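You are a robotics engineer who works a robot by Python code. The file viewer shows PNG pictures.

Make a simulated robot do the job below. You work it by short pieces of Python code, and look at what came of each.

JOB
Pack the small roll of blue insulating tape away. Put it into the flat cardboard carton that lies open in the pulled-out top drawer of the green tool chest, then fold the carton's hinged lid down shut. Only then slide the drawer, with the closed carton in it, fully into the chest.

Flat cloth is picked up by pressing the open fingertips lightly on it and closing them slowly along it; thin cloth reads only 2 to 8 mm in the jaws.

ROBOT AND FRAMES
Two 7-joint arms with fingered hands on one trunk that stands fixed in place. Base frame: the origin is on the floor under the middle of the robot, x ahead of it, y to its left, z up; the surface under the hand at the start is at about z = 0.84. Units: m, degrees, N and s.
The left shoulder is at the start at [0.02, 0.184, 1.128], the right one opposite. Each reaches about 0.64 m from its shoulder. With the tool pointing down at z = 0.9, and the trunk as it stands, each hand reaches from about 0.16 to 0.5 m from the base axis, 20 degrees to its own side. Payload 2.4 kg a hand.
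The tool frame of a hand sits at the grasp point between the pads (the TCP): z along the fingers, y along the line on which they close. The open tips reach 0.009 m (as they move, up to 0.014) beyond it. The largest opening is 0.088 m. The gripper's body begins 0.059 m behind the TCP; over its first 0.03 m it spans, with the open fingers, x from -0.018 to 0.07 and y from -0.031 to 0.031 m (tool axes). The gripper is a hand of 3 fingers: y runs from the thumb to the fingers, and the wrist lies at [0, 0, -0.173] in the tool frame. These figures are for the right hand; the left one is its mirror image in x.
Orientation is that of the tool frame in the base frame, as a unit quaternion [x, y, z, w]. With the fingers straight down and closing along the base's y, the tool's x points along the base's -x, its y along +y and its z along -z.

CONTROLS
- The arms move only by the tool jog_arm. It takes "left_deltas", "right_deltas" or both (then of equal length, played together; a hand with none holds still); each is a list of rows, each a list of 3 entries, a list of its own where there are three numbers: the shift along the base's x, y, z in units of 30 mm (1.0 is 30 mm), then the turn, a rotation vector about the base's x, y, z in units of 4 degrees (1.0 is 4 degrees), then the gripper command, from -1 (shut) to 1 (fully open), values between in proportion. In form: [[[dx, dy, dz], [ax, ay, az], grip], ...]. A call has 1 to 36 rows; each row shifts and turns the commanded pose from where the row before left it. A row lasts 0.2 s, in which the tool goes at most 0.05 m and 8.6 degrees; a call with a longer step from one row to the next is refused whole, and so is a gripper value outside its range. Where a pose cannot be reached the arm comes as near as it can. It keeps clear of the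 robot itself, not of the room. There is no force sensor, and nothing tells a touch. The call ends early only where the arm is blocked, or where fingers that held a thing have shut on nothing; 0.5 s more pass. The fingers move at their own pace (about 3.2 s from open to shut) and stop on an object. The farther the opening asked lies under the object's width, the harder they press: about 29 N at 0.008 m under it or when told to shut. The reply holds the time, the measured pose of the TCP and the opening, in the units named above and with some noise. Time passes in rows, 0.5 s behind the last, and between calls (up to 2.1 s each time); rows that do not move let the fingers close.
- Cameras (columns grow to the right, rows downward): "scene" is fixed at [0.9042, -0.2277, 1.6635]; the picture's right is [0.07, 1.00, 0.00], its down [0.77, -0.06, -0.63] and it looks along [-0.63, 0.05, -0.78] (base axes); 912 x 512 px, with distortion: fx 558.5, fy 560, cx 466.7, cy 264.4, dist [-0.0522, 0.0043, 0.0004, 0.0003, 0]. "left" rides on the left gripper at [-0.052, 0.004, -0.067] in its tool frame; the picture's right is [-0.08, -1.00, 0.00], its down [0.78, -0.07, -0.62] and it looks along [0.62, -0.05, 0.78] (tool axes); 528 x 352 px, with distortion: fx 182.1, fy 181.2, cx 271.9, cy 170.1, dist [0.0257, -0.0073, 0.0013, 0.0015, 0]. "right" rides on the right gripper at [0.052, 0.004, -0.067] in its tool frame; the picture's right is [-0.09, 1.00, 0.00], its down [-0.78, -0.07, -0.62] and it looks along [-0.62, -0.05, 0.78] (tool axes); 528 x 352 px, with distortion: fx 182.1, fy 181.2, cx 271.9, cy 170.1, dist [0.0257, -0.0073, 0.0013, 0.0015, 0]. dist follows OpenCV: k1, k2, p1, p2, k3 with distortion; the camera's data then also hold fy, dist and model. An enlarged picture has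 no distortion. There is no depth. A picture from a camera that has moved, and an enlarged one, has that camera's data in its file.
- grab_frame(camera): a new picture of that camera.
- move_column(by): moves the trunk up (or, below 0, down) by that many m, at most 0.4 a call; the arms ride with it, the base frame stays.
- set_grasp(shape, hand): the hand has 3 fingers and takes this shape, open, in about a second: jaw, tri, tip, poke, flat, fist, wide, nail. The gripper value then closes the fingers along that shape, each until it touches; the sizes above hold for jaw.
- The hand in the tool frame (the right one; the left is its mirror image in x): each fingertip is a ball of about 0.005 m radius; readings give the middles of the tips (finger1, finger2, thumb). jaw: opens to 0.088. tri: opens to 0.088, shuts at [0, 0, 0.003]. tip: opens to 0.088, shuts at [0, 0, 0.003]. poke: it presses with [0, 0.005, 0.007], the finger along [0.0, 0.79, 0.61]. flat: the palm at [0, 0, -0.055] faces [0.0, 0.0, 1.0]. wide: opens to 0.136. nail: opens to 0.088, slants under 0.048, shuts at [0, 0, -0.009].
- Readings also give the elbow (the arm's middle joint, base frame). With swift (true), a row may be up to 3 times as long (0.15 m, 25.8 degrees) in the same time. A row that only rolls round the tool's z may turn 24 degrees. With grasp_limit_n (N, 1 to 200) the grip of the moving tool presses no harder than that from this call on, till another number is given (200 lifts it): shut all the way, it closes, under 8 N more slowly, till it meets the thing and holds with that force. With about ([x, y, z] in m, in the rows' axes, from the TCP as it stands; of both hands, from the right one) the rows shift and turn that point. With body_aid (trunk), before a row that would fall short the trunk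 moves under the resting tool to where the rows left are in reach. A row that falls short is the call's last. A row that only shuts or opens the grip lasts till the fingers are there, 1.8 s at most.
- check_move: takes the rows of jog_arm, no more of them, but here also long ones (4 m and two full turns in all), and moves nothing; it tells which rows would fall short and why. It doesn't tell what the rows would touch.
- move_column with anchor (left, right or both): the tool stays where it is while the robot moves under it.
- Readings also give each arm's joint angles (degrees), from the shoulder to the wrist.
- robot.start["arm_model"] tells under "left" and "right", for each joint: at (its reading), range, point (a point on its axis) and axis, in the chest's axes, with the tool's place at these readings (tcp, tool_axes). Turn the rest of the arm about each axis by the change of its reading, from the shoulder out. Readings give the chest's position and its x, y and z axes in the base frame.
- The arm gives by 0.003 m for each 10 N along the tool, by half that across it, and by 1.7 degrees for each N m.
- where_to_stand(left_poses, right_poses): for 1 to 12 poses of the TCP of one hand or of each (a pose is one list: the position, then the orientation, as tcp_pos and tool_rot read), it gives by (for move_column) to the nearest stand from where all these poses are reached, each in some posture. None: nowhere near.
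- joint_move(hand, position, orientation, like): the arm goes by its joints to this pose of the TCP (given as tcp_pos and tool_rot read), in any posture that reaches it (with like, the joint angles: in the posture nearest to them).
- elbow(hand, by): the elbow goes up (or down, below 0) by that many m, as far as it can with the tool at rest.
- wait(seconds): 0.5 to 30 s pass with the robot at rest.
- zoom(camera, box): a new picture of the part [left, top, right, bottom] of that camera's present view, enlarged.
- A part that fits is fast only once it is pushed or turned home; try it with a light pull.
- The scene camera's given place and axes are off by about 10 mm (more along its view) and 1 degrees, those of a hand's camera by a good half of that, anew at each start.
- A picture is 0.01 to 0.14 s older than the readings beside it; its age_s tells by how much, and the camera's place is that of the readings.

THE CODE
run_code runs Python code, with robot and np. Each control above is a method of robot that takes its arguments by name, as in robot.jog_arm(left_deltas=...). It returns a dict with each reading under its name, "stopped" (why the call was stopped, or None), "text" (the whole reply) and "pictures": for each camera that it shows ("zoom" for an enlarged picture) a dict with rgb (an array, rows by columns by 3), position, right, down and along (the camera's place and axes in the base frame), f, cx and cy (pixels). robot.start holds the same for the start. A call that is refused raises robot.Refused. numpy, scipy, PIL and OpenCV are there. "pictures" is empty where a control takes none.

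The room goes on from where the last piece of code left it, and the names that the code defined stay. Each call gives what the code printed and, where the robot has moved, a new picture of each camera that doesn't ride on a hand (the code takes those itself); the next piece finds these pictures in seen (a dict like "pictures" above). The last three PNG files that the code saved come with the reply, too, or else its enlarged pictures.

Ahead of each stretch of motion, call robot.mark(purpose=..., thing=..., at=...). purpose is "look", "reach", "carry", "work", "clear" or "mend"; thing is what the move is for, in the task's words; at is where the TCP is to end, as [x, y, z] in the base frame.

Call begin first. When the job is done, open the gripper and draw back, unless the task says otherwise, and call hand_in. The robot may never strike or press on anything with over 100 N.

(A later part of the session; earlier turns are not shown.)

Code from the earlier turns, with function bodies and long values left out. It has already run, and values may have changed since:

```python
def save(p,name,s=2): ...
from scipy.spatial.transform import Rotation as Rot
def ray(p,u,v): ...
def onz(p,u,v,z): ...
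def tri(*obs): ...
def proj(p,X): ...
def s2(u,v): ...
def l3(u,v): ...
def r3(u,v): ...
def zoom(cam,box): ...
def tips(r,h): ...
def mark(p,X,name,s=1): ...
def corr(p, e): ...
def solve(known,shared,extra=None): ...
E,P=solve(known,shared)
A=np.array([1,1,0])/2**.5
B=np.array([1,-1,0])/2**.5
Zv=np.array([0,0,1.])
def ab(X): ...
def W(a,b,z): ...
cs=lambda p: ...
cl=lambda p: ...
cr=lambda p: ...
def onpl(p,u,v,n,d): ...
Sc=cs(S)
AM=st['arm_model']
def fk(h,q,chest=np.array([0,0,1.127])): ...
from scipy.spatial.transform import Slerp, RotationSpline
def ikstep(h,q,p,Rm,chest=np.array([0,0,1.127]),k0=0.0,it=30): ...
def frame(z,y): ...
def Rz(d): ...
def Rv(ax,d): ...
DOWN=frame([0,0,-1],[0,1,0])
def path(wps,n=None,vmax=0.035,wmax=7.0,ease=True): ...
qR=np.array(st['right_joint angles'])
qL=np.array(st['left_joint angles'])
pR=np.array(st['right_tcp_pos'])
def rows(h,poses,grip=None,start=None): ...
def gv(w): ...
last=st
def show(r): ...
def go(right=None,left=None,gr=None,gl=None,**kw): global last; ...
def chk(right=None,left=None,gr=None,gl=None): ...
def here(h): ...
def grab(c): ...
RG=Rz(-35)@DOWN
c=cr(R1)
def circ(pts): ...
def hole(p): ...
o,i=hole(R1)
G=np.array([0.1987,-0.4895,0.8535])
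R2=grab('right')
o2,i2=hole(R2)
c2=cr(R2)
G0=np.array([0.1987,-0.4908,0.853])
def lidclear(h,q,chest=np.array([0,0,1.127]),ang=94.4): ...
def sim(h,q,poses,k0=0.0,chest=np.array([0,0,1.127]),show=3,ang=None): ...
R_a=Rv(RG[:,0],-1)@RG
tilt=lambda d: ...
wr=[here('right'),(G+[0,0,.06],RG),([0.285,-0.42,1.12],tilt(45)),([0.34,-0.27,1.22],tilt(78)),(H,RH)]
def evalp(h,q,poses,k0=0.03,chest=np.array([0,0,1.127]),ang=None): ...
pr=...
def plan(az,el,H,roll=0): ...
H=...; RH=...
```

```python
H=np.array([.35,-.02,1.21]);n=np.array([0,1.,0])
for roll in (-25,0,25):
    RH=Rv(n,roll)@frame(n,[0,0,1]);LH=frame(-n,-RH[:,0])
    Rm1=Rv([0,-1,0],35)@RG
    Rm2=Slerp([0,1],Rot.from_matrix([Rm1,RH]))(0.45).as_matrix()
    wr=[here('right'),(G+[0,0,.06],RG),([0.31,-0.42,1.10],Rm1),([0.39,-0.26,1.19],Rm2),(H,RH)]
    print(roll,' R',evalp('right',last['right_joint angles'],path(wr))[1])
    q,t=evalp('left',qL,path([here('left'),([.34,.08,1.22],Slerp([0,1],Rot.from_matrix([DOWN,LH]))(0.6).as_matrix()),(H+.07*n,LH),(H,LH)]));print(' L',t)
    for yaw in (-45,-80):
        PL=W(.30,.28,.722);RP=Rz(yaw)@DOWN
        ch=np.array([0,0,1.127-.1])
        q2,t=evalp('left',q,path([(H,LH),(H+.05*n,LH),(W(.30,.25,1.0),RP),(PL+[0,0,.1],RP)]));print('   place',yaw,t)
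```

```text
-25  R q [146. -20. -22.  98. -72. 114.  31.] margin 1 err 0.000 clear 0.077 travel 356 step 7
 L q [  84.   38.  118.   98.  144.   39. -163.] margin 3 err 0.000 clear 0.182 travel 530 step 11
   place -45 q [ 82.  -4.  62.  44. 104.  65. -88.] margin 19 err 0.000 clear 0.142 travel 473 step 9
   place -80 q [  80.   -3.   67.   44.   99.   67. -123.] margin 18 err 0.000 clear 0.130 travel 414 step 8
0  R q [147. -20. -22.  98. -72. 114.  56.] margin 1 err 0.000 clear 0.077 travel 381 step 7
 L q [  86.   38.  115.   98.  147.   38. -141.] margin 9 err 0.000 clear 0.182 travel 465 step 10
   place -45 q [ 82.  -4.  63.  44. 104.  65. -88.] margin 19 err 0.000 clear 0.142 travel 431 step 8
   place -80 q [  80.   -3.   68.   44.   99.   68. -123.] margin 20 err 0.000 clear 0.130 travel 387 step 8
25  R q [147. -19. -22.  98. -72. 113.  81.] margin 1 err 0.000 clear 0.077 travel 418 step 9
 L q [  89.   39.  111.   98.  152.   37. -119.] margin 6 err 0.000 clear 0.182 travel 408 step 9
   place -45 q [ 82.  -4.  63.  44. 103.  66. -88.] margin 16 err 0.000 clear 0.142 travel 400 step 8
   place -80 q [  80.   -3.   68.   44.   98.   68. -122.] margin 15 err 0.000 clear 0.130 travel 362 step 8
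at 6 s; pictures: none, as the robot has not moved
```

```python
H,n,RH,wr=plan(90,0,[.355,-.025,1.21],10)
wr[3]=([0.34,-0.27,1.20],wr[3][1])
LH=frame(-n,-RH[:,0])
pr=path(wr);N=len(pr)
pl=path([here('left'),([.34,.085,1.22],Slerp([0,1],Rot.from_matrix([DOWN,LH]))(0.6).as_matrix()),(H+.08*n,LH),(H+.055*n,LH)],n=N)
print(N,evalp('right',last['right_joint angles'],pr)[1]);print(evalp('left',qL,pl)[1])
print([round(min(np.linalg.norm(a[0]-(b[0]+b[1]@t)) for t in np.array(last['left_fingertips'])),3) for a,b in zip(pr,pl)])
print([lidclear('right',ikstep('right',last['right_joint angles'],*p)[0])[1] for p in pr[8::2]])
chk(right=pr,left=pl)
```

```text
23 q [150.   2.  -1.  96. -92.  91.  63.] margin 1 err 0.001 clear 0.077 travel 505 step 11
q [  85.   46.  117.   96.  154.   46. -136.] margin 8 err 0.000 clear 0.215 travel 409 step 8
[np.float64(0.627), np.float64(0.617), np.float64(0.605), np.float64(0.59), np.float64(0.57), np.float64(0.548), np.float64(0.525), np.float64(0.502), np.float64(0.48), np.float64(0.459), np.float64(0.434), np.float64(0.407), np.float64(0.38), np.float64(0.353), np.float64(0.326), np.float64(0.298), np.float64(0.268), np.float64(0.236), np.float64(0.202), np.float64(0.166), np.float64(0.128), np.float64(0.091), np.float64(0.072)]
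[np.float64(0.158), np.float64(0.122), np.float64(0.097), np.float64(0.086), np.float64(0.083), np.float64(0.097), np.float64(0.125), np.float64(0.144)]
every row is in reach
left fingertips at the last pose, as now bent (base frame): [[0.405, 0.027, 1.21], [0.402, 0.027, 1.194], [0.306, 0.027, 1.219]]
right fingertips at the last pose, as now bent (base frame): [[0.353, -0.022, 1.242], [0.369, -0.022, 1.239], [0.349, -0.022, 1.176]]
at 6 s; pictures: scene
```

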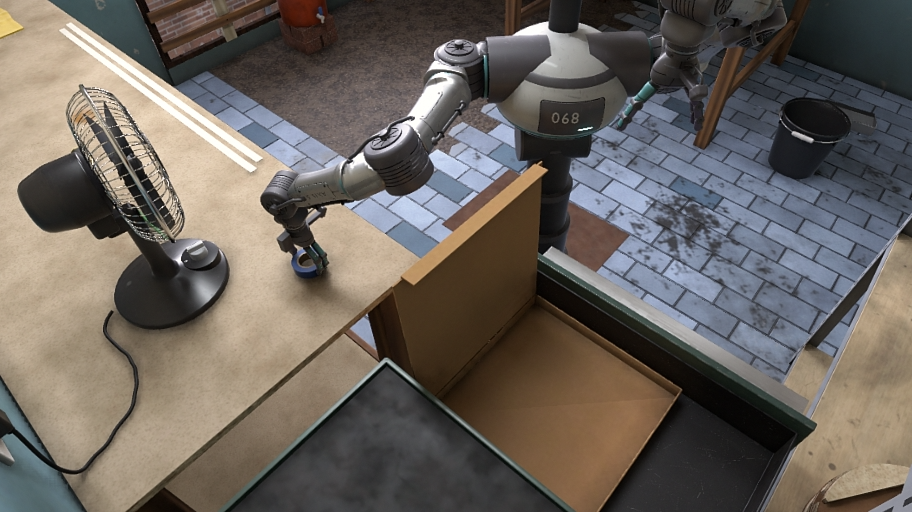

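```python
robot.mark(purpose='carry',thing='roll of blue insulating tape',at=H.tolist())
r=go(right=pr,left=pl)
R3=grab('right');L3=grab('left')
mark(cr(R3),np.r_[tips(r,'right'),tips(r,'left')],'r1.png',2)
mark(cl(L3),np.r_[tips(r,'right'),tips(r,'left'),[np.array(r['right_tcp_pos'])+.0125*n]],'l1.png',2)
u,v=proj(Sc,H)[0]
z=zoom('scene',[u-70,v-50,u+100,v+50]);mark(cs(z),np.r_[tips(r,'right'),tips(r,'left')],'a.png')
```

```text
stopped None clock 10.9 chest [-0.0005, 0.0015, 1.1269]
left [0.3547 0.0307 1.2103] ab [0.2725 0.2291 1.2103] err [-0.0003  0.0007  0.0003] rot err 0.4 w 0.088 q [82.3, 45.2, 120.8, 96.7, 150.5, 46.7, -133.9] elbow ab [ 0.384 -0.097  1.114] tips [[-0.0085, 0.0489, 0.0034], [0.0085, 0.049, 0.0028], [0.0004, -0.0496, 0.0032]]
right [ 0.356  -0.0246  1.2089] ab [0.2343 0.2691 1.2089] err [ 0.001   0.0004 -0.0011] rot err 0.3 w 0.052 q [149.8, 5.0, 1.7, 96.5, -94.7, 87.6, 63.3] elbow ab [-0.031  0.261  1.32 ] tips [[0.0076, 0.0312, 0.0028], [-0.0068, 0.0316, 0.003], [0.0003, -0.0353, 0.0028]]
at 11 s; pictures: scene, r1.png, l1.png, a.png
```

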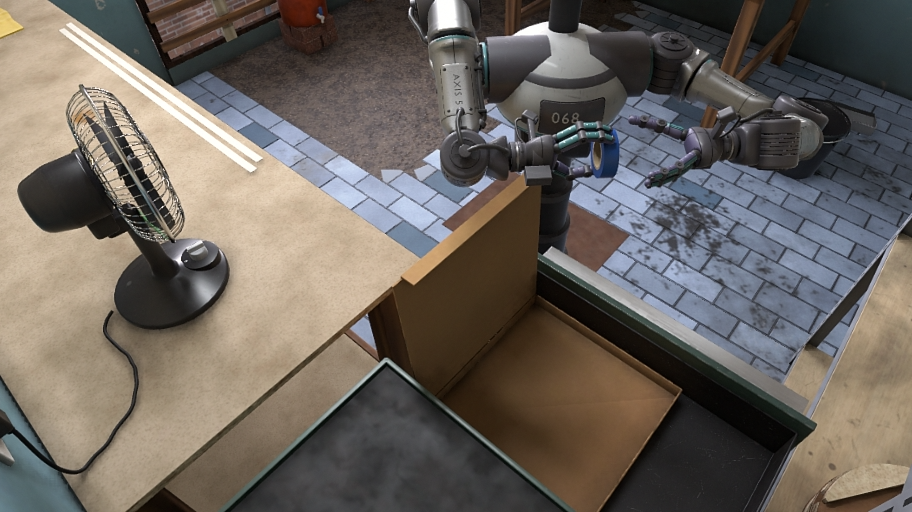

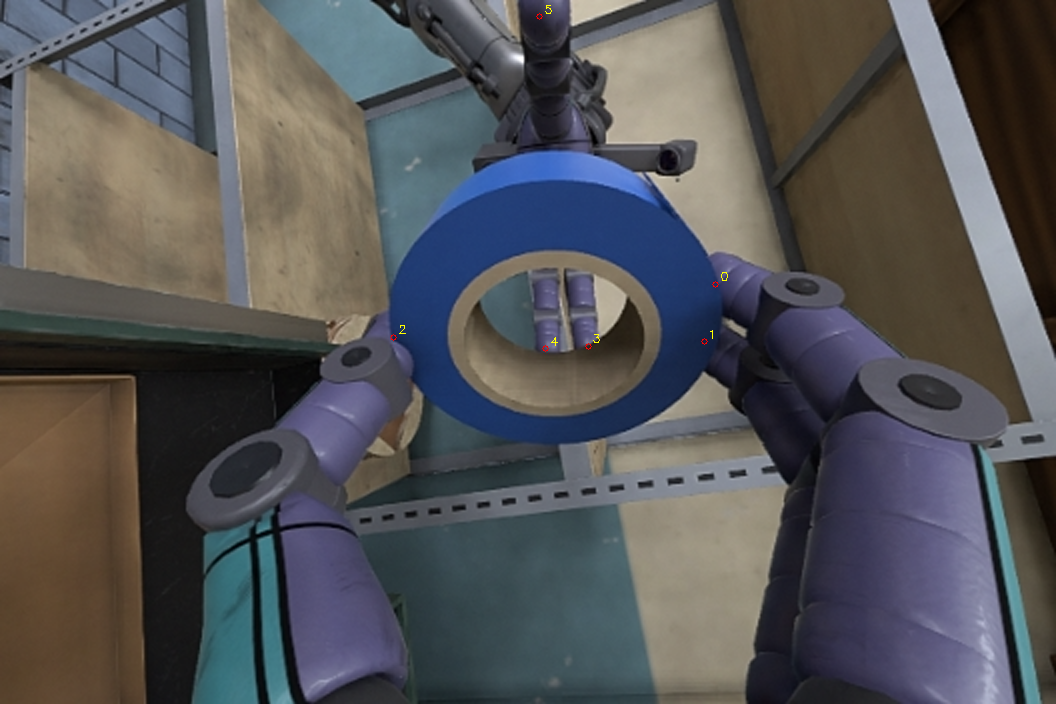

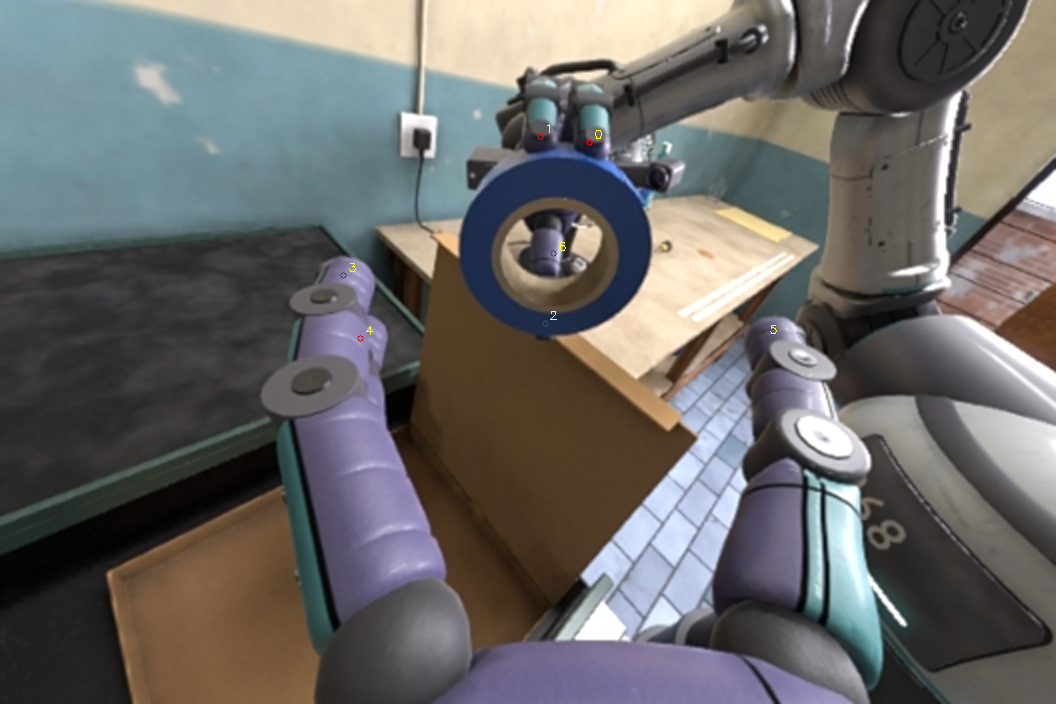

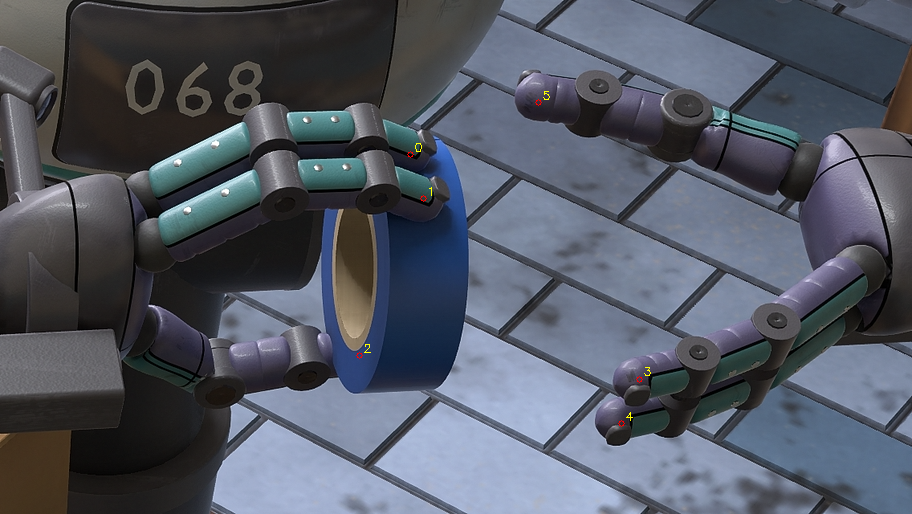

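```python
l=cl(L3)
print('far free corner',ab(onz(l,53.5,286,.738)),'lid near top',ab(onpl(l,348,218,B,.192)))
HL=np.array([.3557,-.0197,1.208])
pl=path([here('left'),(HL,LH)],n=4)
if chk(left=pl):
    robot.mark(purpose='reach',thing='roll of blue insulating tape',at=HL.tolist())
    r=go(left=pl,gl=[gv(w) for w in (.084,.080,.078,.078)])
    r=go(left=[here('left')],gl=-1,grasp_limit_n=12)
    L4=grab('left');mark(cl(L4),np.r_[tips(r,'right'),tips(r,'left')],'l1.png',2)
    z=zoom('scene',[u-70,v-50,u+100,v+50]);mark(cs(z),np.r_[tips(r,'right'),tips(r,'left')],'a.png')
```

```text
far free corner [0.4572 0.5271 0.738 ] lid near top [-0.6778  0.192   0.4431]
every row is in reach
left fingertips at the last pose, as now bent (base frame): [[0.405, -0.023, 1.208], [0.402, -0.023, 1.192], [0.306, -0.023, 1.217]]
stopped None clock 12.1 chest [-0.0005, 0.0015, 1.1269]
left [ 0.3565 -0.0181  1.2098] ab [0.2393 0.2649 1.2098] err [0.0008 0.0016 0.0018] rot err 0.3 w 0.0773 q [84.5, 37.4, 116.9, 96.3, 145.6, 39.4, -130.8] elbow ab [ 0.376 -0.058  1.119] tips [[-0.0083, 0.0435, 0.0038], [0.0088, 0.0435, 0.0042], [0.0001, -0.0431, 0.0032]]
right [ 0.3561 -0.0251  1.209 ] ab [0.2341 0.2695 1.209 ] err [ 0.0011 -0.0001 -0.001 ] rot err 0.3 w 0.052 q [149.8, 5.1, 1.6, 96.4, -94.8, 87.6, 63.3] elbow ab [-0.031  0.261  1.32 ] tips [[0.0076, 0.0312, 0.0028], [-0.0068, 0.0316, 0.003], [0.0003, -0.0353, 0.0028]]
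stopped None clock 14.0 chest [-0.0005, 0.0014, 1.1269]
left [ 0.3566 -0.0179  1.2095] ab [0.2395 0.2648 1.2095] err [0.0009 0.0018 0.0015] rot err 0.4 w 0.0541 q [84.5, 37.4, 116.9, 96.3, 145.7, 39.4, -130.8] elbow ab [ 0.38  -0.062  1.123] tips [[-0.008, 0.0322, 0.003], [0.0072, 0.0334, 0.0032], [-0.0008, -0.0335, 0.0035]]
right [ 0.3559 -0.0251  1.2091] ab [0.2339 0.2694 1.2091] err [ 0.0009 -0.0001 -0.0009] rot err 0.3 w 0.052 q [149.8, 5.1, 1.6, 96.4, -94.8, 87.6, 63.3] elbow ab [-0.031  0.263  1.32 ] tips [[0.0076, 0.0312, 0.0028], [-0.0068, 0.0316, 0.003], [0.0003, -0.0353, 0.0028]]
at 14 s; pictures: scene, l1.png, a.png
```

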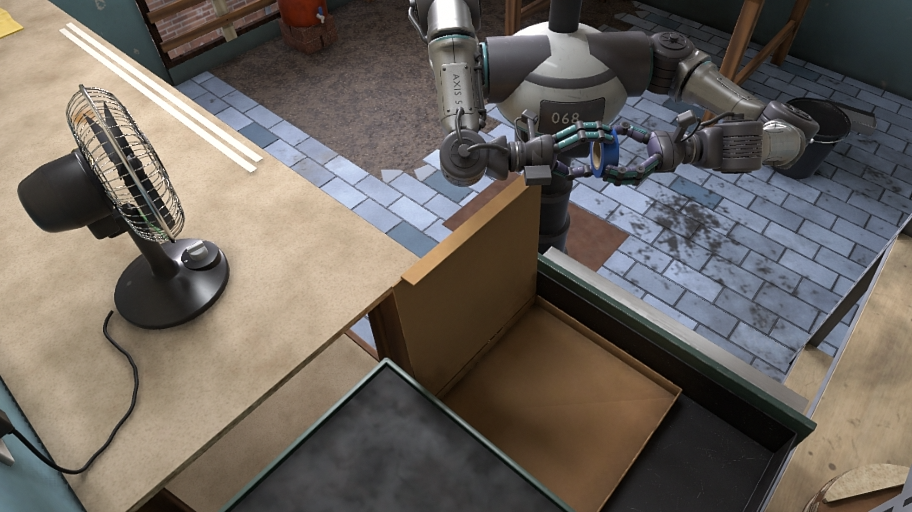

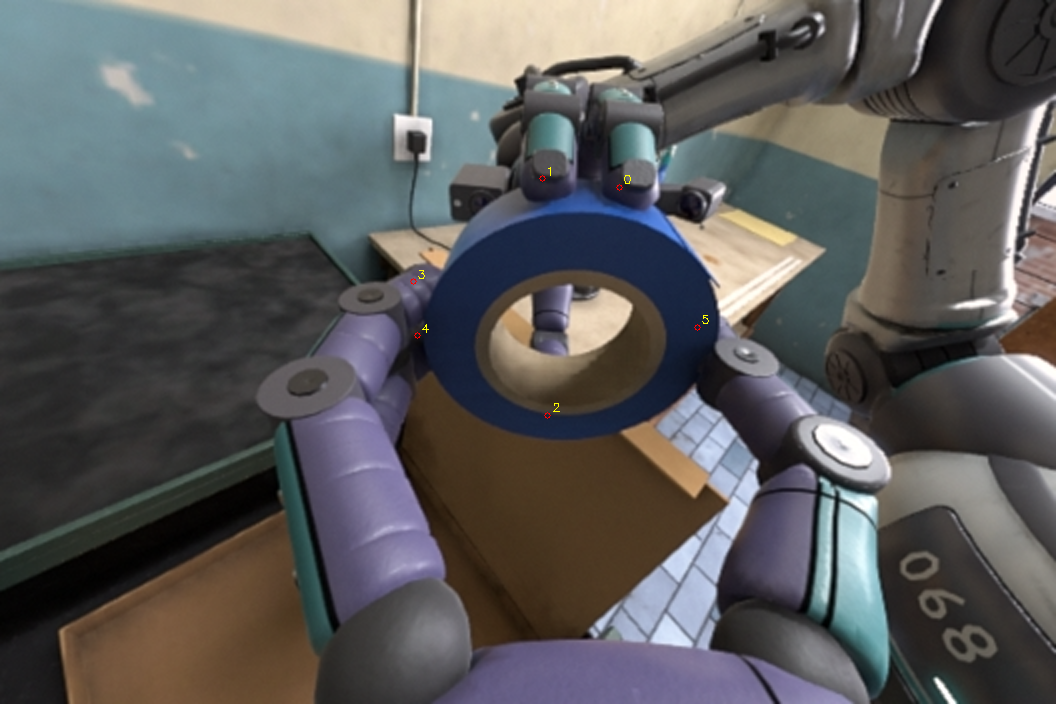

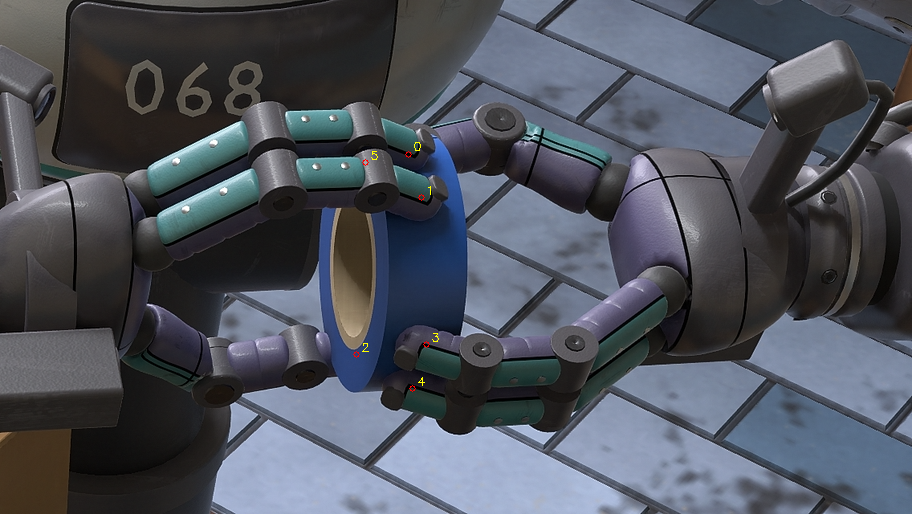

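```python
RA=Rz(-45)@DOWN
def RT(t,az=0,roll=0):  # fingers down, tilted by t toward direction az (0:+a, 90:+b)
    d=np.cos(np.radians(az))*A+np.sin(np.radians(az))*B
    return Rv(np.cross(-Zv,d),t)@Rz(roll)@RA
print(ab(RT(35)[:,2]))
D=0.12;ch=np.array([0,0,1.127-D])
qr=last['right_joint angles'];ql=last['left_joint angles']
RL0=RT(30,10)
sl=Slerp([0,1],Rot.from_matrix([RH,RL0]))
wr=[here('right'),(H-.05*n,RH),(W(.11,.36,1.20),sl(.55).as_matrix()),(W(.06,.38,1.035+D),RL0)]
pr=path(wr);q=sim('right',qr,pr,k0=.03)
def lidpt(ang,rho,b,off=0.014):
    t=np.radians(ang);return W(.127+rho*np.cos(t)-off*np.sin(t),b,.739+rho*np.sin(t)+off*np.cos(t))
angs=np.linspace(94,0,17)
pa=[(lidpt(t,np.interp(t,[0,94],[.25,.295]),np.interp(t,[0,94],[.33,.38])),RT(np.interp(t,[0,94],[42,30]),10)) for t in angs]
print('lid');q=sim('right',q,pa,k0=.03,chest=ch,ang=angs,show=2)
print('to handle')
RD0=RT(15,40,-45);RD1=RT(40,50,-45)
ph=path([pa[-1],(W(.33,.25,.87),RT(30,20,-15)),(W(.27,.10,.87),RD0),(W(.26,.10,.80),RD0)])
q=sim('right',q,ph,k0=.03,chest=ch,ang=np.zeros(40))
print('push');q=sim('right',q,path([ph[-1],(W(.26,.49,.80),RD1)]),k0=.03,chest=ch,ang=np.zeros(40))
RP=Rz(-60)@DOWN
sl=Slerp([0,1],Rot.from_matrix([LH,RP]))
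wl=[here('left'),(HL+.025*n,LH),(W(.29,.265,1.08),sl(.6).as_matrix()),(W(.29,.285,.7215+D+.04),RP)]
print('left');q=sim('left',ql,path(wl),k0=.03)
q=sim('left',q,[(W(.29,.285,.7215),RP)],chest=ch)
```

```text
[ 0.5736 -0.     -0.8192]
0 [150.   7.   0.  96. -97.  89.  64.] e0.000 tcp [0.22 0.28 1.21] wr [0.1  0.4  1.21] el [-0.04  0.26  1.32] (np.float64(0.078), np.float64(0.138))
3 [ 155.   11.  -11.   96. -107.   91.   69.] e0.000 tcp [0.17 0.32 1.21] wr [0.04 0.43 1.23] el [-0.07  0.27  1.33] (np.float64(0.103), np.float64(0.107))
6 [ 164.    7.  -22.   99. -116.   86.   75.] e0.000 tcp [0.13 0.35 1.2 ] wr [-0.    0.43  1.28] el [-0.08  0.23  1.35] (np.float64(0.113), np.float64(0.087))
9 [ 169.   -2.  -32.  102. -122.   82.   78.] e0.000 tcp [0.1  0.37 1.19] wr [-0.03  0.41  1.31] el [-0.07  0.19  1.36] (np.float64(0.124), np.float64(0.073))
12 [ 169.  -14.  -40.  109. -125.   75.   77.] e0.000 tcp [0.07 0.38 1.17] wr [-0.03  0.38  1.31] el [-0.04  0.16  1.36] (np.float64(0.115), np.float64(0.051))
14 [ 169.  -19.  -41.  113. -125.   70.   77.] e0.000 tcp [0.06 0.38 1.15] wr [-0.03  0.36  1.31] el [-0.03  0.15  1.35] (np.float64(0.108), np.float64(0.044))
lid
0 [ 166.  -21.  -38.  110. -122.   70.   81.] e0.000 tcp [0.09 0.38 1.03] wr [0.01 0.36 1.18] el [-0.01  0.15  1.22] (np.float64(0.005), np.float64(-0.026))
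2 [ 164.  -22.  -27.  104. -120.   63.   91.] e0.000 tcp [0.15 0.37 1.03] wr [0.06 0.36 1.18] el [-0.    0.15  1.22] (np.float64(0.017), np.float64(-0.026))
4 [ 159.  -22.  -18.   97. -119.   55.   99.] e0.000 tcp [0.21 0.37 1.01] wr [0.12 0.35 1.16] el [0.02 0.16 1.21] (np.float64(0.027), np.float64(-0.026))
6 [ 152.  -22.  -11.   90. -119.   47.  105.] e0.000 tcp [0.26 0.36 0.98] wr [0.16 0.34 1.13] el [0.03 0.17 1.19] (np.float64(0.034), np.float64(-0.025))
8 [ 143.  -22.   -6.   82. -121.   38.  109.] e0.000 tcp [0.3  0.35 0.95] wr [0.2  0.34 1.09] el [0.06 0.19 1.17] (np.float64(0.038), np.float64(-0.025))
10 [ 133.  -22.   -2.   75. -123.   30.  111.] e0.000 tcp [0.34 0.35 0.9 ] wr [0.23 0.33 1.04] el [0.07 0.21 1.14] (np.float64(0.04), np.float64(-0.025))
12 [ 122.  -22.    1.   68. -125.   22.  111.] e0.001 tcp [0.36 0.34 0.86] wr [0.25 0.32 0.99] el [0.09 0.22 1.1 ] (np.float64(0.038), np.float64(-0.025))
14 [ 111.  -22.    3.   61. -124.   15.  107.] e0.000 tcp [0.37 0.34 0.8 ] wr [0.26 0.32 0.94] el [0.1  0.23 1.06] (np.float64(0.032), np.float64(-0.025))
16 [ 100.  -19.    9.   55. -123.    7.   98.] e0.000 tcp [0.38 0.33 0.75] wr [0.26 0.31 0.88] el [0.1  0.25 1.02] (np.float64(0.025), np.float64(-0.025))
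to handle
0 [ 104.  -20.    8.   59. -121.    7.  100.] e0.000 tcp [0.37 0.33 0.77] wr [0.26 0.3  0.9 ] el [0.1  0.24 1.04] (np.float64(0.038), np.float64(-0.012))
3 [ 131.  -22.   13.   80. -155.   13.  153.] e0.029 tcp [0.35 0.28 0.85] wr [0.25 0.28 1.  ] el [0.08 0.21 1.13] (np.float64(0.138), np.float64(0.084))
6 [ 151.  -22.   20.   93. -152.   20.  171.] e0.080 tcp [0.31 0.21 0.87] wr [0.22 0.23 1.07] el [0.04 0.17 1.19] (np.float64(0.201), np.float64(0.146))
9 [ 169.  -22.   33.  102. -133.   32.  171.] e0.140 tcp [0.28 0.11 0.87] wr [0.19 0.16 1.12] el [0.   0.12 1.22] (np.float64(0.253), np.float64(0.201))
12 [ 169.  -22.   37.  107. -125.   25.  171.] e0.177 tcp [0.26 0.1  0.81] wr [0.19 0.15 1.1 ] el [0.   0.11 1.22] (np.float64(0.239), np.float64(0.19))
13 [ 169.  -22.   38.  108. -124.   23.  171.] e0.187 tcp [0.26 0.1  0.8 ] wr [0.18 0.15 1.09] el [0.   0.11 1.22] (np.float64(0.236), np.float64(0.186))
push
0 [ 169.  -22.   36.  109. -124.   22.  171.] e0.184 tcp [0.26 0.11 0.8 ] wr [0.18 0.15 1.09] el [0.   0.11 1.22] (np.float64(0.233), np.float64(0.182))
3 [ 151.  -22.   19.  106. -128.   13.  171.] e0.121 tcp [0.26 0.2  0.8 ] wr [0.19 0.23 1.03] el [0.04 0.17 1.19] (np.float64(0.16), np.float64(0.103))
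6 [ 136.  -22.    6.  101. -136.    6.  171.] e0.070 tcp [0.26 0.3  0.8 ] wr [0.18 0.29 0.98] el [0.07 0.2  1.15] (np.float64(0.103), np.float64(0.045))
9 [ 124.  -22.   -3.   89. -146.    3.  169.] e0.013 tcp [0.26 0.39 0.8 ] wr [0.19 0.33 0.95] el [0.09 0.22 1.11] (np.float64(0.079), np.float64(0.024))
12 [ 114.  -13.   -9.   72. -147.    4.  160.] e0.000 tcp [0.26 0.48 0.8 ] wr [0.19 0.4  0.93] el [0.08 0.27 1.08] (np.float64(0.073), np.float64(0.022))
13 [ 112.  -12.  -10.   70. -146.    5.  159.] e0.000 tcp [0.26 0.49 0.8 ] wr [0.19 0.4  0.93] el [0.08 0.27 1.07] (np.float64(0.073), np.float64(0.022))
left
0 [  84.   39.  118.   96.  146.   42. -131.] e0.000 tcp [0.25 0.26 1.21] wr [0.37 0.13 1.21] el [ 0.38 -0.07  1.12] (np.float64(0.193), np.float64(0.154))
3 [  94.   42.  111.   94.  140.   51. -120.] e0.000 tcp [0.26 0.25 1.19] wr [0.38 0.12 1.24] el [ 0.38 -0.08  1.15] (np.float64(0.204), np.float64(0.158))
6 [ 101.   38.  100.   89.  130.   60. -111.] e0.000 tcp [0.28 0.26 1.14] wr [0.37 0.15 1.24] el [ 0.37 -0.06  1.17] (np.float64(0.196), np.float64(0.149))
9 [ 105.   30.   90.   84.  120.   67. -105.] e0.000 tcp [0.29 0.26 1.08] wr [0.35 0.18 1.22] el [ 0.36 -0.03  1.18] (np.float64(0.182), np.float64(0.149))
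12 [102.  19.  79.  77. 111.  69. -98.] e0.000 tcp [0.29 0.27 1.  ] wr [0.33 0.23 1.16] el [0.35 0.01 1.17] (np.float64(0.166), np.float64(0.145))
15 [ 92.   2.  68.  59. 104.  71. -96.] e0.000 tcp [0.29 0.28 0.9 ] wr [0.29 0.28 1.07] el [0.3  0.06 1.13] (np.float64(0.142), np.float64(0.135))
16 [ 90.  -1.  67.  54. 104.  72. -97.] e0.000 tcp [0.29 0.28 0.88] wr [0.29 0.28 1.05] el [0.29 0.07 1.12] (np.float64(0.137), np.float64(0.134))
0 [  84.   -3.   65.   48.  102.   68. -100.] e0.000 tcp [0.29 0.28 0.72] wr [0.29 0.28 0.89] el [0.28 0.08 0.97] (np.float64(0.124), np.float64(0.124))
at 14 s; pictures: none, as the robot has not moved
```

```python
def ikstep(h,q,p,Rm,chest=np.array([0,0,1.127]),k0=0.0,it=40):
    q=np.array(q,float);rg=np.array(AM[h]['range']);mid=rg.mean(1);hw=(rg[:,1]-rg[:,0])/2;lo=rg[:,0]+2;hi=rg[:,1]-2
    for i in range(it):
        p0,R0,_=fk(h,q,chest)
        e=np.r_[p-p0,0.2*Rot.from_matrix(Rm@R0.T).as_rotvec()]
        if np.linalg.norm(e)<2e-4 and i>0: break
        J=np.zeros((6,7))
        for j in range(7):
            d=q.copy();d[j]+=0.1;p1,R1,_=fk(h,d,chest);dR=R1@R0.T
            J[:,j]=np.r_[p1-p0,0.1*np.array([dR[2,1]-dR[1,2],dR[0,2]-dR[2,0],dR[1,0]-dR[0,1]])]/np.radians(0.1)
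        free=np.ones(7)
        for k in range(3):
            Jf=J*free;Jp=Jf.T@np.linalg.inv(Jf@Jf.T+1e-5*np.eye(6));dq=Jp@e
            if i==0: dq+=free*((np.eye(7)-Jp@Jf)@(-k0*((q-mid)/hw)**3))
            bad=((q<=lo+1e-6)&(dq<0))|((q>=hi-1e-6)&(dq>0))
            if not bad.any(): break
            free[bad]=0
        m=np.abs(dq).max()
        if m>0.3: dq*=0.3/m
        q=np.clip(q+np.degrees(dq),lo,hi)
    return q,np.linalg.norm(e)
def sols(h,p,Rm,chest,n=30):
    rg=np.array(AM[h]['range']);rs=np.random.RandomState(0);out=[]
    for k in range(n):
        q,e=ikstep(h,rs.uniform(rg[:,0],rg[:,1])*.7+[30,0,0,20,0,0,0],p,Rm,chest)
        if e<5e-4: out.append(q)
    return sorted(out,key=lambda q:(q[5]>0,q[0]))
def P7(p,Rm): return list(map(float,p))+Rot.from_matrix(Rm).as_quat().tolist()
for a_,Rm in [(.22,RT(15,0)),(.24,RT(30,0))]:
    print(a_)
    for q in sols('right',W(a_,.10,.80),Rm,ch,20): print(q.round(0),ab(fk('right',q,ch)[2][3]).round(2))
    print(robot.where_to_stand(right_poses=[P7(W(a_,.10,.80),Rm),P7(W(a_,.49,.80),RT(35,40))])['text'])
    print(robot.where_to_stand(right_poses=[P7(W(a_,.10,.80),Rm),P7(W(a_,.49,.80),RT(35,40)),P7(*pa[-1])])['text'])
print(robot.where_to_stand(left_poses=[P7(W(.29,.285,.7215),RP)])['text'])
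```

```text
0.22
[118. -10.  61. 113. -92. -45.  78.] [0.08 0.25 1.1 ]
[132. -20.  52. 113. -80. -27.  76.] [0.08 0.19 1.14]
[134. -21.  51. 113. -78. -25.  75.] [0.08 0.19 1.15]
[134. -21.  51. 113. -78. -25.  75.] [0.08 0.19 1.15]
[134. -21.  51. 113. -78. -25.  75.] [0.08 0.19 1.15]
[  58.   -2.  104.  113.   50.  106. -125.] [0.05 0.27 0.89]
[  79.    1.   88.  113.   66.   87. -113.] [0.07 0.29 0.96]
[  99.   -3.   73.  113.   77.   66. -105.] [0.08 0.29 1.04]
[ 123.  -14.   57.  113.   92.   38. -102.] [0.08 0.23 1.12]
[ 131.  -19.   53.  113.   99.   28. -103.] [0.08 0.2  1.14]
[ 133.  -20.   52.  113.  101.   26. -104.] [0.08 0.19 1.14]
[ 133.  -20.   52.  113.  101.   26. -104.] [0.08 0.19 1.14]
[ 134.  -21.   51.  113.  102.   25. -105.] [0.08 0.19 1.15]
[ 134.  -21.   51.  113.  102.   25. -105.] [0.08 0.19 1.15]
[ 134.  -21.   51.  113.  102.   25. -105.] [0.08 0.19 1.15]
by: -0.2
by: -0.2
0.24
[ 113.   -8.   60.  119. -122.  -49.  100.] [0.08 0.26 1.09]
[ 129.  -19.   51.  119. -125.  -32.  116.] [0.08 0.2  1.13]
[  50.    1.  105.  119.   31.  101. -130.] [0.03 0.26 0.86]
[  84.    2.   80.  119.   50.   76. -102.] [0.06 0.3  0.98]
[ 92.   1.  74. 119.  53.  69. -97.] [0.07 0.3  1.01]
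[115. -10.  59. 119.  58.  47. -79.] [0.08 0.25 1.09]
[120. -12.  56. 119.  57.  42. -74.] [0.08 0.24 1.11]
[125. -16.  53. 119.  56.  36. -68.] [0.08 0.22 1.12]
[127. -18.  52. 119.  56.  34. -66.] [0.08 0.21 1.13]
[130. -20.  51. 119.  54.  31. -61.] [0.08 0.2  1.14]
[131. -21.  50. 119.  53.  30. -60.] [0.08 0.19 1.14]
[131. -21.  50. 119.  53.  30. -60.] [0.08 0.19 1.14]
[131. -21.  50. 119.  53.  30. -60.] [0.08 0.19 1.14]
[131. -21.  50. 119.  53.  30. -60.] [0.08 0.19 1.14]
[132. -21.  50. 119.  53.  29. -59.] [0.08 0.19 1.14]
by: -0.2
by: -0.2
by: -0.2
at 14 s; pictures: scene
```

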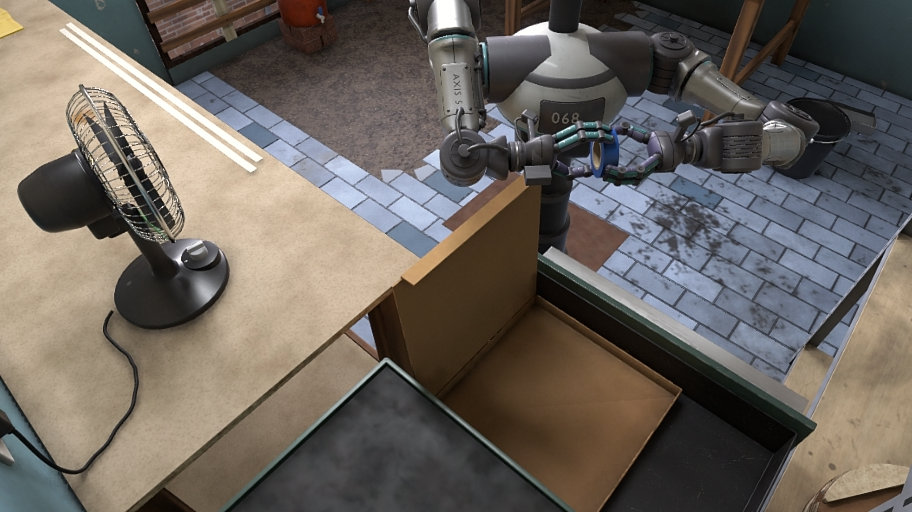

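```python
RL0=RT(38,5)
sl=Slerp([0,1],Rot.from_matrix([RH,RL0]))
wr=[here('right'),(H-.05*n,RH),(W(.095,.37,1.185),sl(.6).as_matrix()),(W(.055,.40,.985+D),RL0)]
sl=Slerp([0,1],Rot.from_matrix([LH,RP]))
PL=W(.29,.285,.7215)
wl=[here('left'),(HL+.02*n,LH),(W(.29,.265,1.08),sl(.6).as_matrix()),(PL+[0,0,D+.045],RP)]
pl=path(wl);pr=path(wr,n=len(pl))
q=sim('right',qr,pr,k0=.03,show=2)
print([ (a[1].T@(b[0]-a[0])).round(3) for a,b in zip(pr[:6],pl[:6])])
pa=[(lidpt(t,np.interp(t,[0,94],[.23,.245]),np.interp(t,[0,94],[.37,.40])),RT(np.interp(t,[0,94],[45,38]),np.interp(t,[0,94],[12,5]))) for t in angs]
print('lid');q=sim('right',q,pa,k0=.03,chest=ch,ang=angs,show=4)
print('to handle')
RD0=RT(25,10);RD1=RT(40,55)
ph=path([pa[-1],(W(.32,.27,.87),RT(38,10)),(W(.25,.11,.87),RD0),(W(.24,.10,.80),RD0)])
q=sim('right',q,ph,k0=.03,chest=ch,ang=np.zeros(40),show=2)
print('push');q=sim('right',q,path([ph[-1],(W(.24,.49,.80),RD1)]),k0=.03,chest=ch,ang=np.zeros(40))
chk(right=pr+[pr[-1]],left=pl+[(PL+[0,0,D-.005],RP)])
sh=lambda ps:[(p+[0,0,D],Rm) for p,Rm in ps]
chk(right=pr[3::4]+[pr[-1]]+sh(pa[::2])+sh(ph[1::2])+sh([ph[-1],(W(.24,.50,.80),RD1)]))
```

```text
0 [150.   7.   1.  96. -96.  89.  64.] e0.000 tcp [0.23 0.28 1.21] wr [0.1  0.4  1.21] el [-0.03  0.26  1.32] (np.float64(0.078), np.float64(0.139))
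2 [ 151.   12.   -5.   95. -103.   92.   65.] e0.000 tcp [0.19 0.31 1.21] wr [0.07 0.43 1.21] el [-0.05  0.28  1.32] (np.float64(0.085), np.float64(0.118))
4 [ 157.   12.  -13.   97. -108.   90.   69.] e0.000 tcp [0.16 0.33 1.21] wr [0.03 0.44 1.24] el [-0.07  0.26  1.33] (np.float64(0.102), np.float64(0.1))
6 [ 163.   10.  -21.  100. -114.   87.   71.] e0.000 tcp [0.13 0.35 1.2 ] wr [-0.01  0.43  1.26] el [-0.09  0.25  1.34] (np.float64(0.104), np.float64(0.083))
8 [ 167.    7.  -28.  103. -118.   84.   71.] e0.000 tcp [0.11 0.36 1.19] wr [-0.03  0.43  1.27] el [-0.09  0.23  1.35] (np.float64(0.108), np.float64(0.07))
10 [ 168.    2.  -34.  106. -120.   80.   71.] e0.000 tcp [0.09 0.38 1.18] wr [-0.05  0.42  1.28] el [-0.08  0.21  1.36] (np.float64(0.109), np.float64(0.057))
12 [ 167.   -2.  -37.  111. -121.   73.   68.] e0.000 tcp [0.07 0.39 1.15] wr [-0.05  0.4   1.27] el [-0.07  0.2   1.36] (np.float64(0.096), np.float64(0.033))
14 [ 165.   -5.  -39.  118. -118.   63.   63.] e0.000 tcp [0.06 0.4  1.11] wr [-0.05  0.39  1.25] el [-0.05  0.2   1.35] (np.float64(0.077), np.float64(0.013))
15 [ 164.   -6.  -39.  119. -117.   61.   62.] e0.000 tcp [0.06 0.4  1.1 ] wr [-0.05  0.39  1.24] el [-0.05  0.2   1.35] (np.float64(0.073), np.float64(0.011))
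[array([-0.001, -0.002,  0.03 ]), array([-0.002, -0.003,  0.06 ]), array([-0.003, -0.007,  0.088]), array([-0.003, -0.008,  0.113]), array([-0.003, -0.009,  0.137]), array([-0.002, -0.008,  0.161])]
lid
0 [ 161.  -10.  -33.  115. -112.   59.   67.] e0.000 tcp [0.1  0.4  0.98] wr [-0.01  0.39  1.12] el [-0.03  0.2   1.22] (np.float64(0.012), np.float64(-0.026))
4 [ 152.  -18.  -22.  104. -102.   52.   77.] e0.000 tcp [0.19 0.39 0.97] wr [0.08 0.38 1.1 ] el [0.02 0.19 1.2 ] (np.float64(0.031), np.float64(-0.026))
8 [139. -21. -14.  90. -95.  40.  81.] e0.000 tcp [0.28 0.38 0.92] wr [0.17 0.37 1.05] el [0.06 0.21 1.16] (np.float64(0.039), np.float64(-0.025))
12 [121. -21.  -8.  74. -90.  26.  77.] e0.000 tcp [0.34 0.38 0.85] wr [0.22 0.36 0.97] el [0.09 0.23 1.1 ] (np.float64(0.036), np.float64(-0.025))
16 [100. -19.  -4.  58. -77.  16.  59.] e0.000 tcp [0.36 0.37 0.75] wr [0.24 0.34 0.88] el [0.1  0.25 1.02] (np.float64(0.022), np.float64(-0.025))
to handle
0 [104. -19.  -3.  63. -76.  16.  58.] e0.000 tcp [0.36 0.36 0.77] wr [0.24 0.34 0.89] el [0.1  0.25 1.04] (np.float64(0.035), np.float64(-0.012))
2 [122. -21.   5.  80. -83.  14.  67.] e0.000 tcp [0.34 0.33 0.82] wr [0.23 0.31 0.95] el [0.09 0.23 1.1 ] (np.float64(0.096), np.float64(0.047))
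4 [ 137.  -21.   15.   92. -101.   10.   86.] e0.000 tcp [0.33 0.29 0.87] wr [0.22 0.27 1.  ] el [0.07 0.2  1.15] (np.float64(0.14), np.float64(0.089))
6 [ 145.  -21.   26.  102. -153.    3.  141.] e0.000 tcp [0.3  0.23 0.87] wr [0.21 0.21 1.01] el [0.06 0.18 1.17] (np.float64(0.146), np.float64(0.092))
8 [ 154.  -21.   37.  115. -162.    1.  158.] e0.019 tcp [0.27 0.15 0.87] wr [0.18 0.16 1.02] el [0.04 0.15 1.19] (np.float64(0.154), np.float64(0.099))
10 [ 160.  -21.   44.  120. -162.    5.  164.] e0.031 tcp [0.25 0.11 0.87] wr [0.16 0.13 1.03] el [0.02 0.14 1.2 ] (np.float64(0.169), np.float64(0.116))
12 [ 135.  -21.   54.  115. -100.  -31.   96.] e0.000 tcp [0.24 0.1  0.82] wr [0.17 0.09 0.97] el [0.07 0.19 1.15] (np.float64(0.128), np.float64(0.08))
13 [ 129.  -21.   54.  114. -106.  -34.   99.] e0.000 tcp [0.24 0.1  0.8 ] wr [0.17 0.09 0.96] el [0.08 0.19 1.13] (np.float64(0.116), np.float64(0.071))
push
0 [ 129.  -20.   53.  115. -106.  -34.   98.] e0.000 tcp [0.24 0.11 0.8 ] wr [0.17 0.1  0.96] el [0.08 0.2  1.13] (np.float64(0.11), np.float64(0.062))
3 [ 129.  -11.   42.  115. -110.  -32.   90.] e0.000 tcp [0.24 0.2  0.8 ] wr [0.17 0.17 0.95] el [0.06 0.24 1.14] (np.float64(0.081), np.float64(0.022))
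6 [ 127.   -4.   30.  109. -113.  -28.   79.] e0.000 tcp [0.24 0.3  0.8 ] wr [0.17 0.24 0.95] el [0.05 0.27 1.13] (np.float64(0.079), np.float64(0.022))
9 [ 123.    0.   20.   97. -111.  -23.   67.] e0.000 tcp [0.24 0.39 0.8 ] wr [0.17 0.32 0.94] el [0.04 0.29 1.12] (np.float64(0.076), np.float64(0.022))
12 [116.   2.  10.  79. -98. -16.  47.] e0.000 tcp [0.24 0.48 0.8 ] wr [0.18 0.39 0.93] el [0.04 0.31 1.09] (np.float64(0.069), np.float64(0.022))
13 [115.   2.  10.  76. -95. -15.  43.] e0.000 tcp [0.24 0.49 0.8 ] wr [0.18 0.4  0.93] el [0.04 0.31 1.08] (np.float64(0.068), np.float64(0.022))
every row is in reach
left fingertips at the last pose, as now bent (base frame): [[0.438, 0.013, 0.834], [0.431, 0.027, 0.834], [0.378, -0.013, 0.834]]
right fingertips at the last pose, as now bent (base frame): [[0.335, -0.219, 1.121], [0.346, -0.231, 1.122], [0.304, -0.263, 1.081]]
every row is in reach
right fingertips at the last pose, as now bent (base frame): [[0.539, -0.156, 0.925], [0.547, -0.167, 0.933], [0.505, -0.21, 0.905]]
at 14 s; pictures: scene
```

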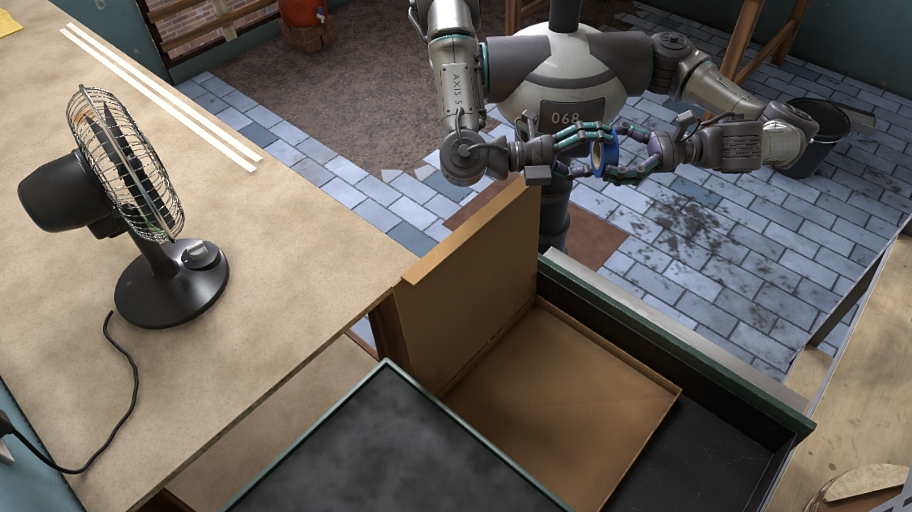

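```python
robot.mark(purpose='clear',thing='roll of blue insulating tape',at=H.tolist())
r=go(right=[here('right')],gr=gv(.076))
assert r['right_grip_width']>0.068 and r['left_grip_width']>0.045
robot.mark(purpose='carry',thing='roll of blue insulating tape',at=PL.tolist())
r=go(right=pr,left=pl,gr=[gv(.076)]*2+[-1]*(len(pr)-2))
L5=grab('left');R5=grab('right')
box=np.array([W(a_,b_,z_) for z_ in (.708,.738) for a_ in (.127,.457) for b_ in (.194,.527)]+[P['lidnear'],P['lidfar']])
mark(cl(L5),box,'l1.png',3);mark(cr(R5),box,'r1.png',2)
```

```text
stopped None clock 15.5 chest [-0.0005, 0.0014, 1.1269]
left [ 0.3565 -0.0179  1.2096] ab [0.2394 0.2647 1.2096] err [0.0008 0.0018 0.0016] rot err 0.4 w 0.0536 q [84.5, 37.4, 116.9, 96.4, 145.7, 39.4, -130.8] elbow ab [ 0.38  -0.062  1.123] tips [[-0.0076, 0.0321, 0.004], [0.0089, 0.0312, 0.0041], [0.0003, -0.0332, 0.0024]]
right [ 0.3561 -0.0251  1.209 ] ab [0.2341 0.2695 1.209 ] err [ 0.0011 -0.0001 -0.001 ] rot err 0.3 w 0.0754 q [149.8, 5.1, 1.6, 96.4, -94.8, 87.6, 63.3] elbow ab [-0.031  0.263  1.32 ] tips [[0.0077, 0.0431, 0.0037], [-0.0078, 0.0432, 0.0041], [0.0002, -0.0453, 0.0036]]
stopped None clock 19.2 chest [-0.0005, 0.0013, 1.1271]
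left [0.4061 0.0034 0.8867] ab [0.2896 0.2848 0.8867] err [-0.0005 -0.0001  0.0002] rot err 0.4 w 0.0533 q [92.1, -1.2, 64.7, 54.6, 107.1, 70.8, -97.8] elbow ab [0.293 0.073 1.125] tips [[-0.0076, 0.0321, 0.004], [0.0089, 0.0312, 0.0041], [0.0003, -0.0332, 0.0024]]
right [ 0.3216 -0.2441  1.1056] ab [0.0548 0.4    1.1056] err [-0.0001 -0.0001  0.0006] rot err 0.3 w 0.0 q [157.2, -13.6, -46.9, 118.9, -109.8, 71.2, 57.5] elbow ab [-0.013  0.197  1.338] tips [[0.0086, 0.0017, 0.0039], [-0.0081, 0.0018, 0.004], [-0.0004, -0.0046, 0.0035]]
at 19 s; pictures: scene, l1.png, r1.png
```

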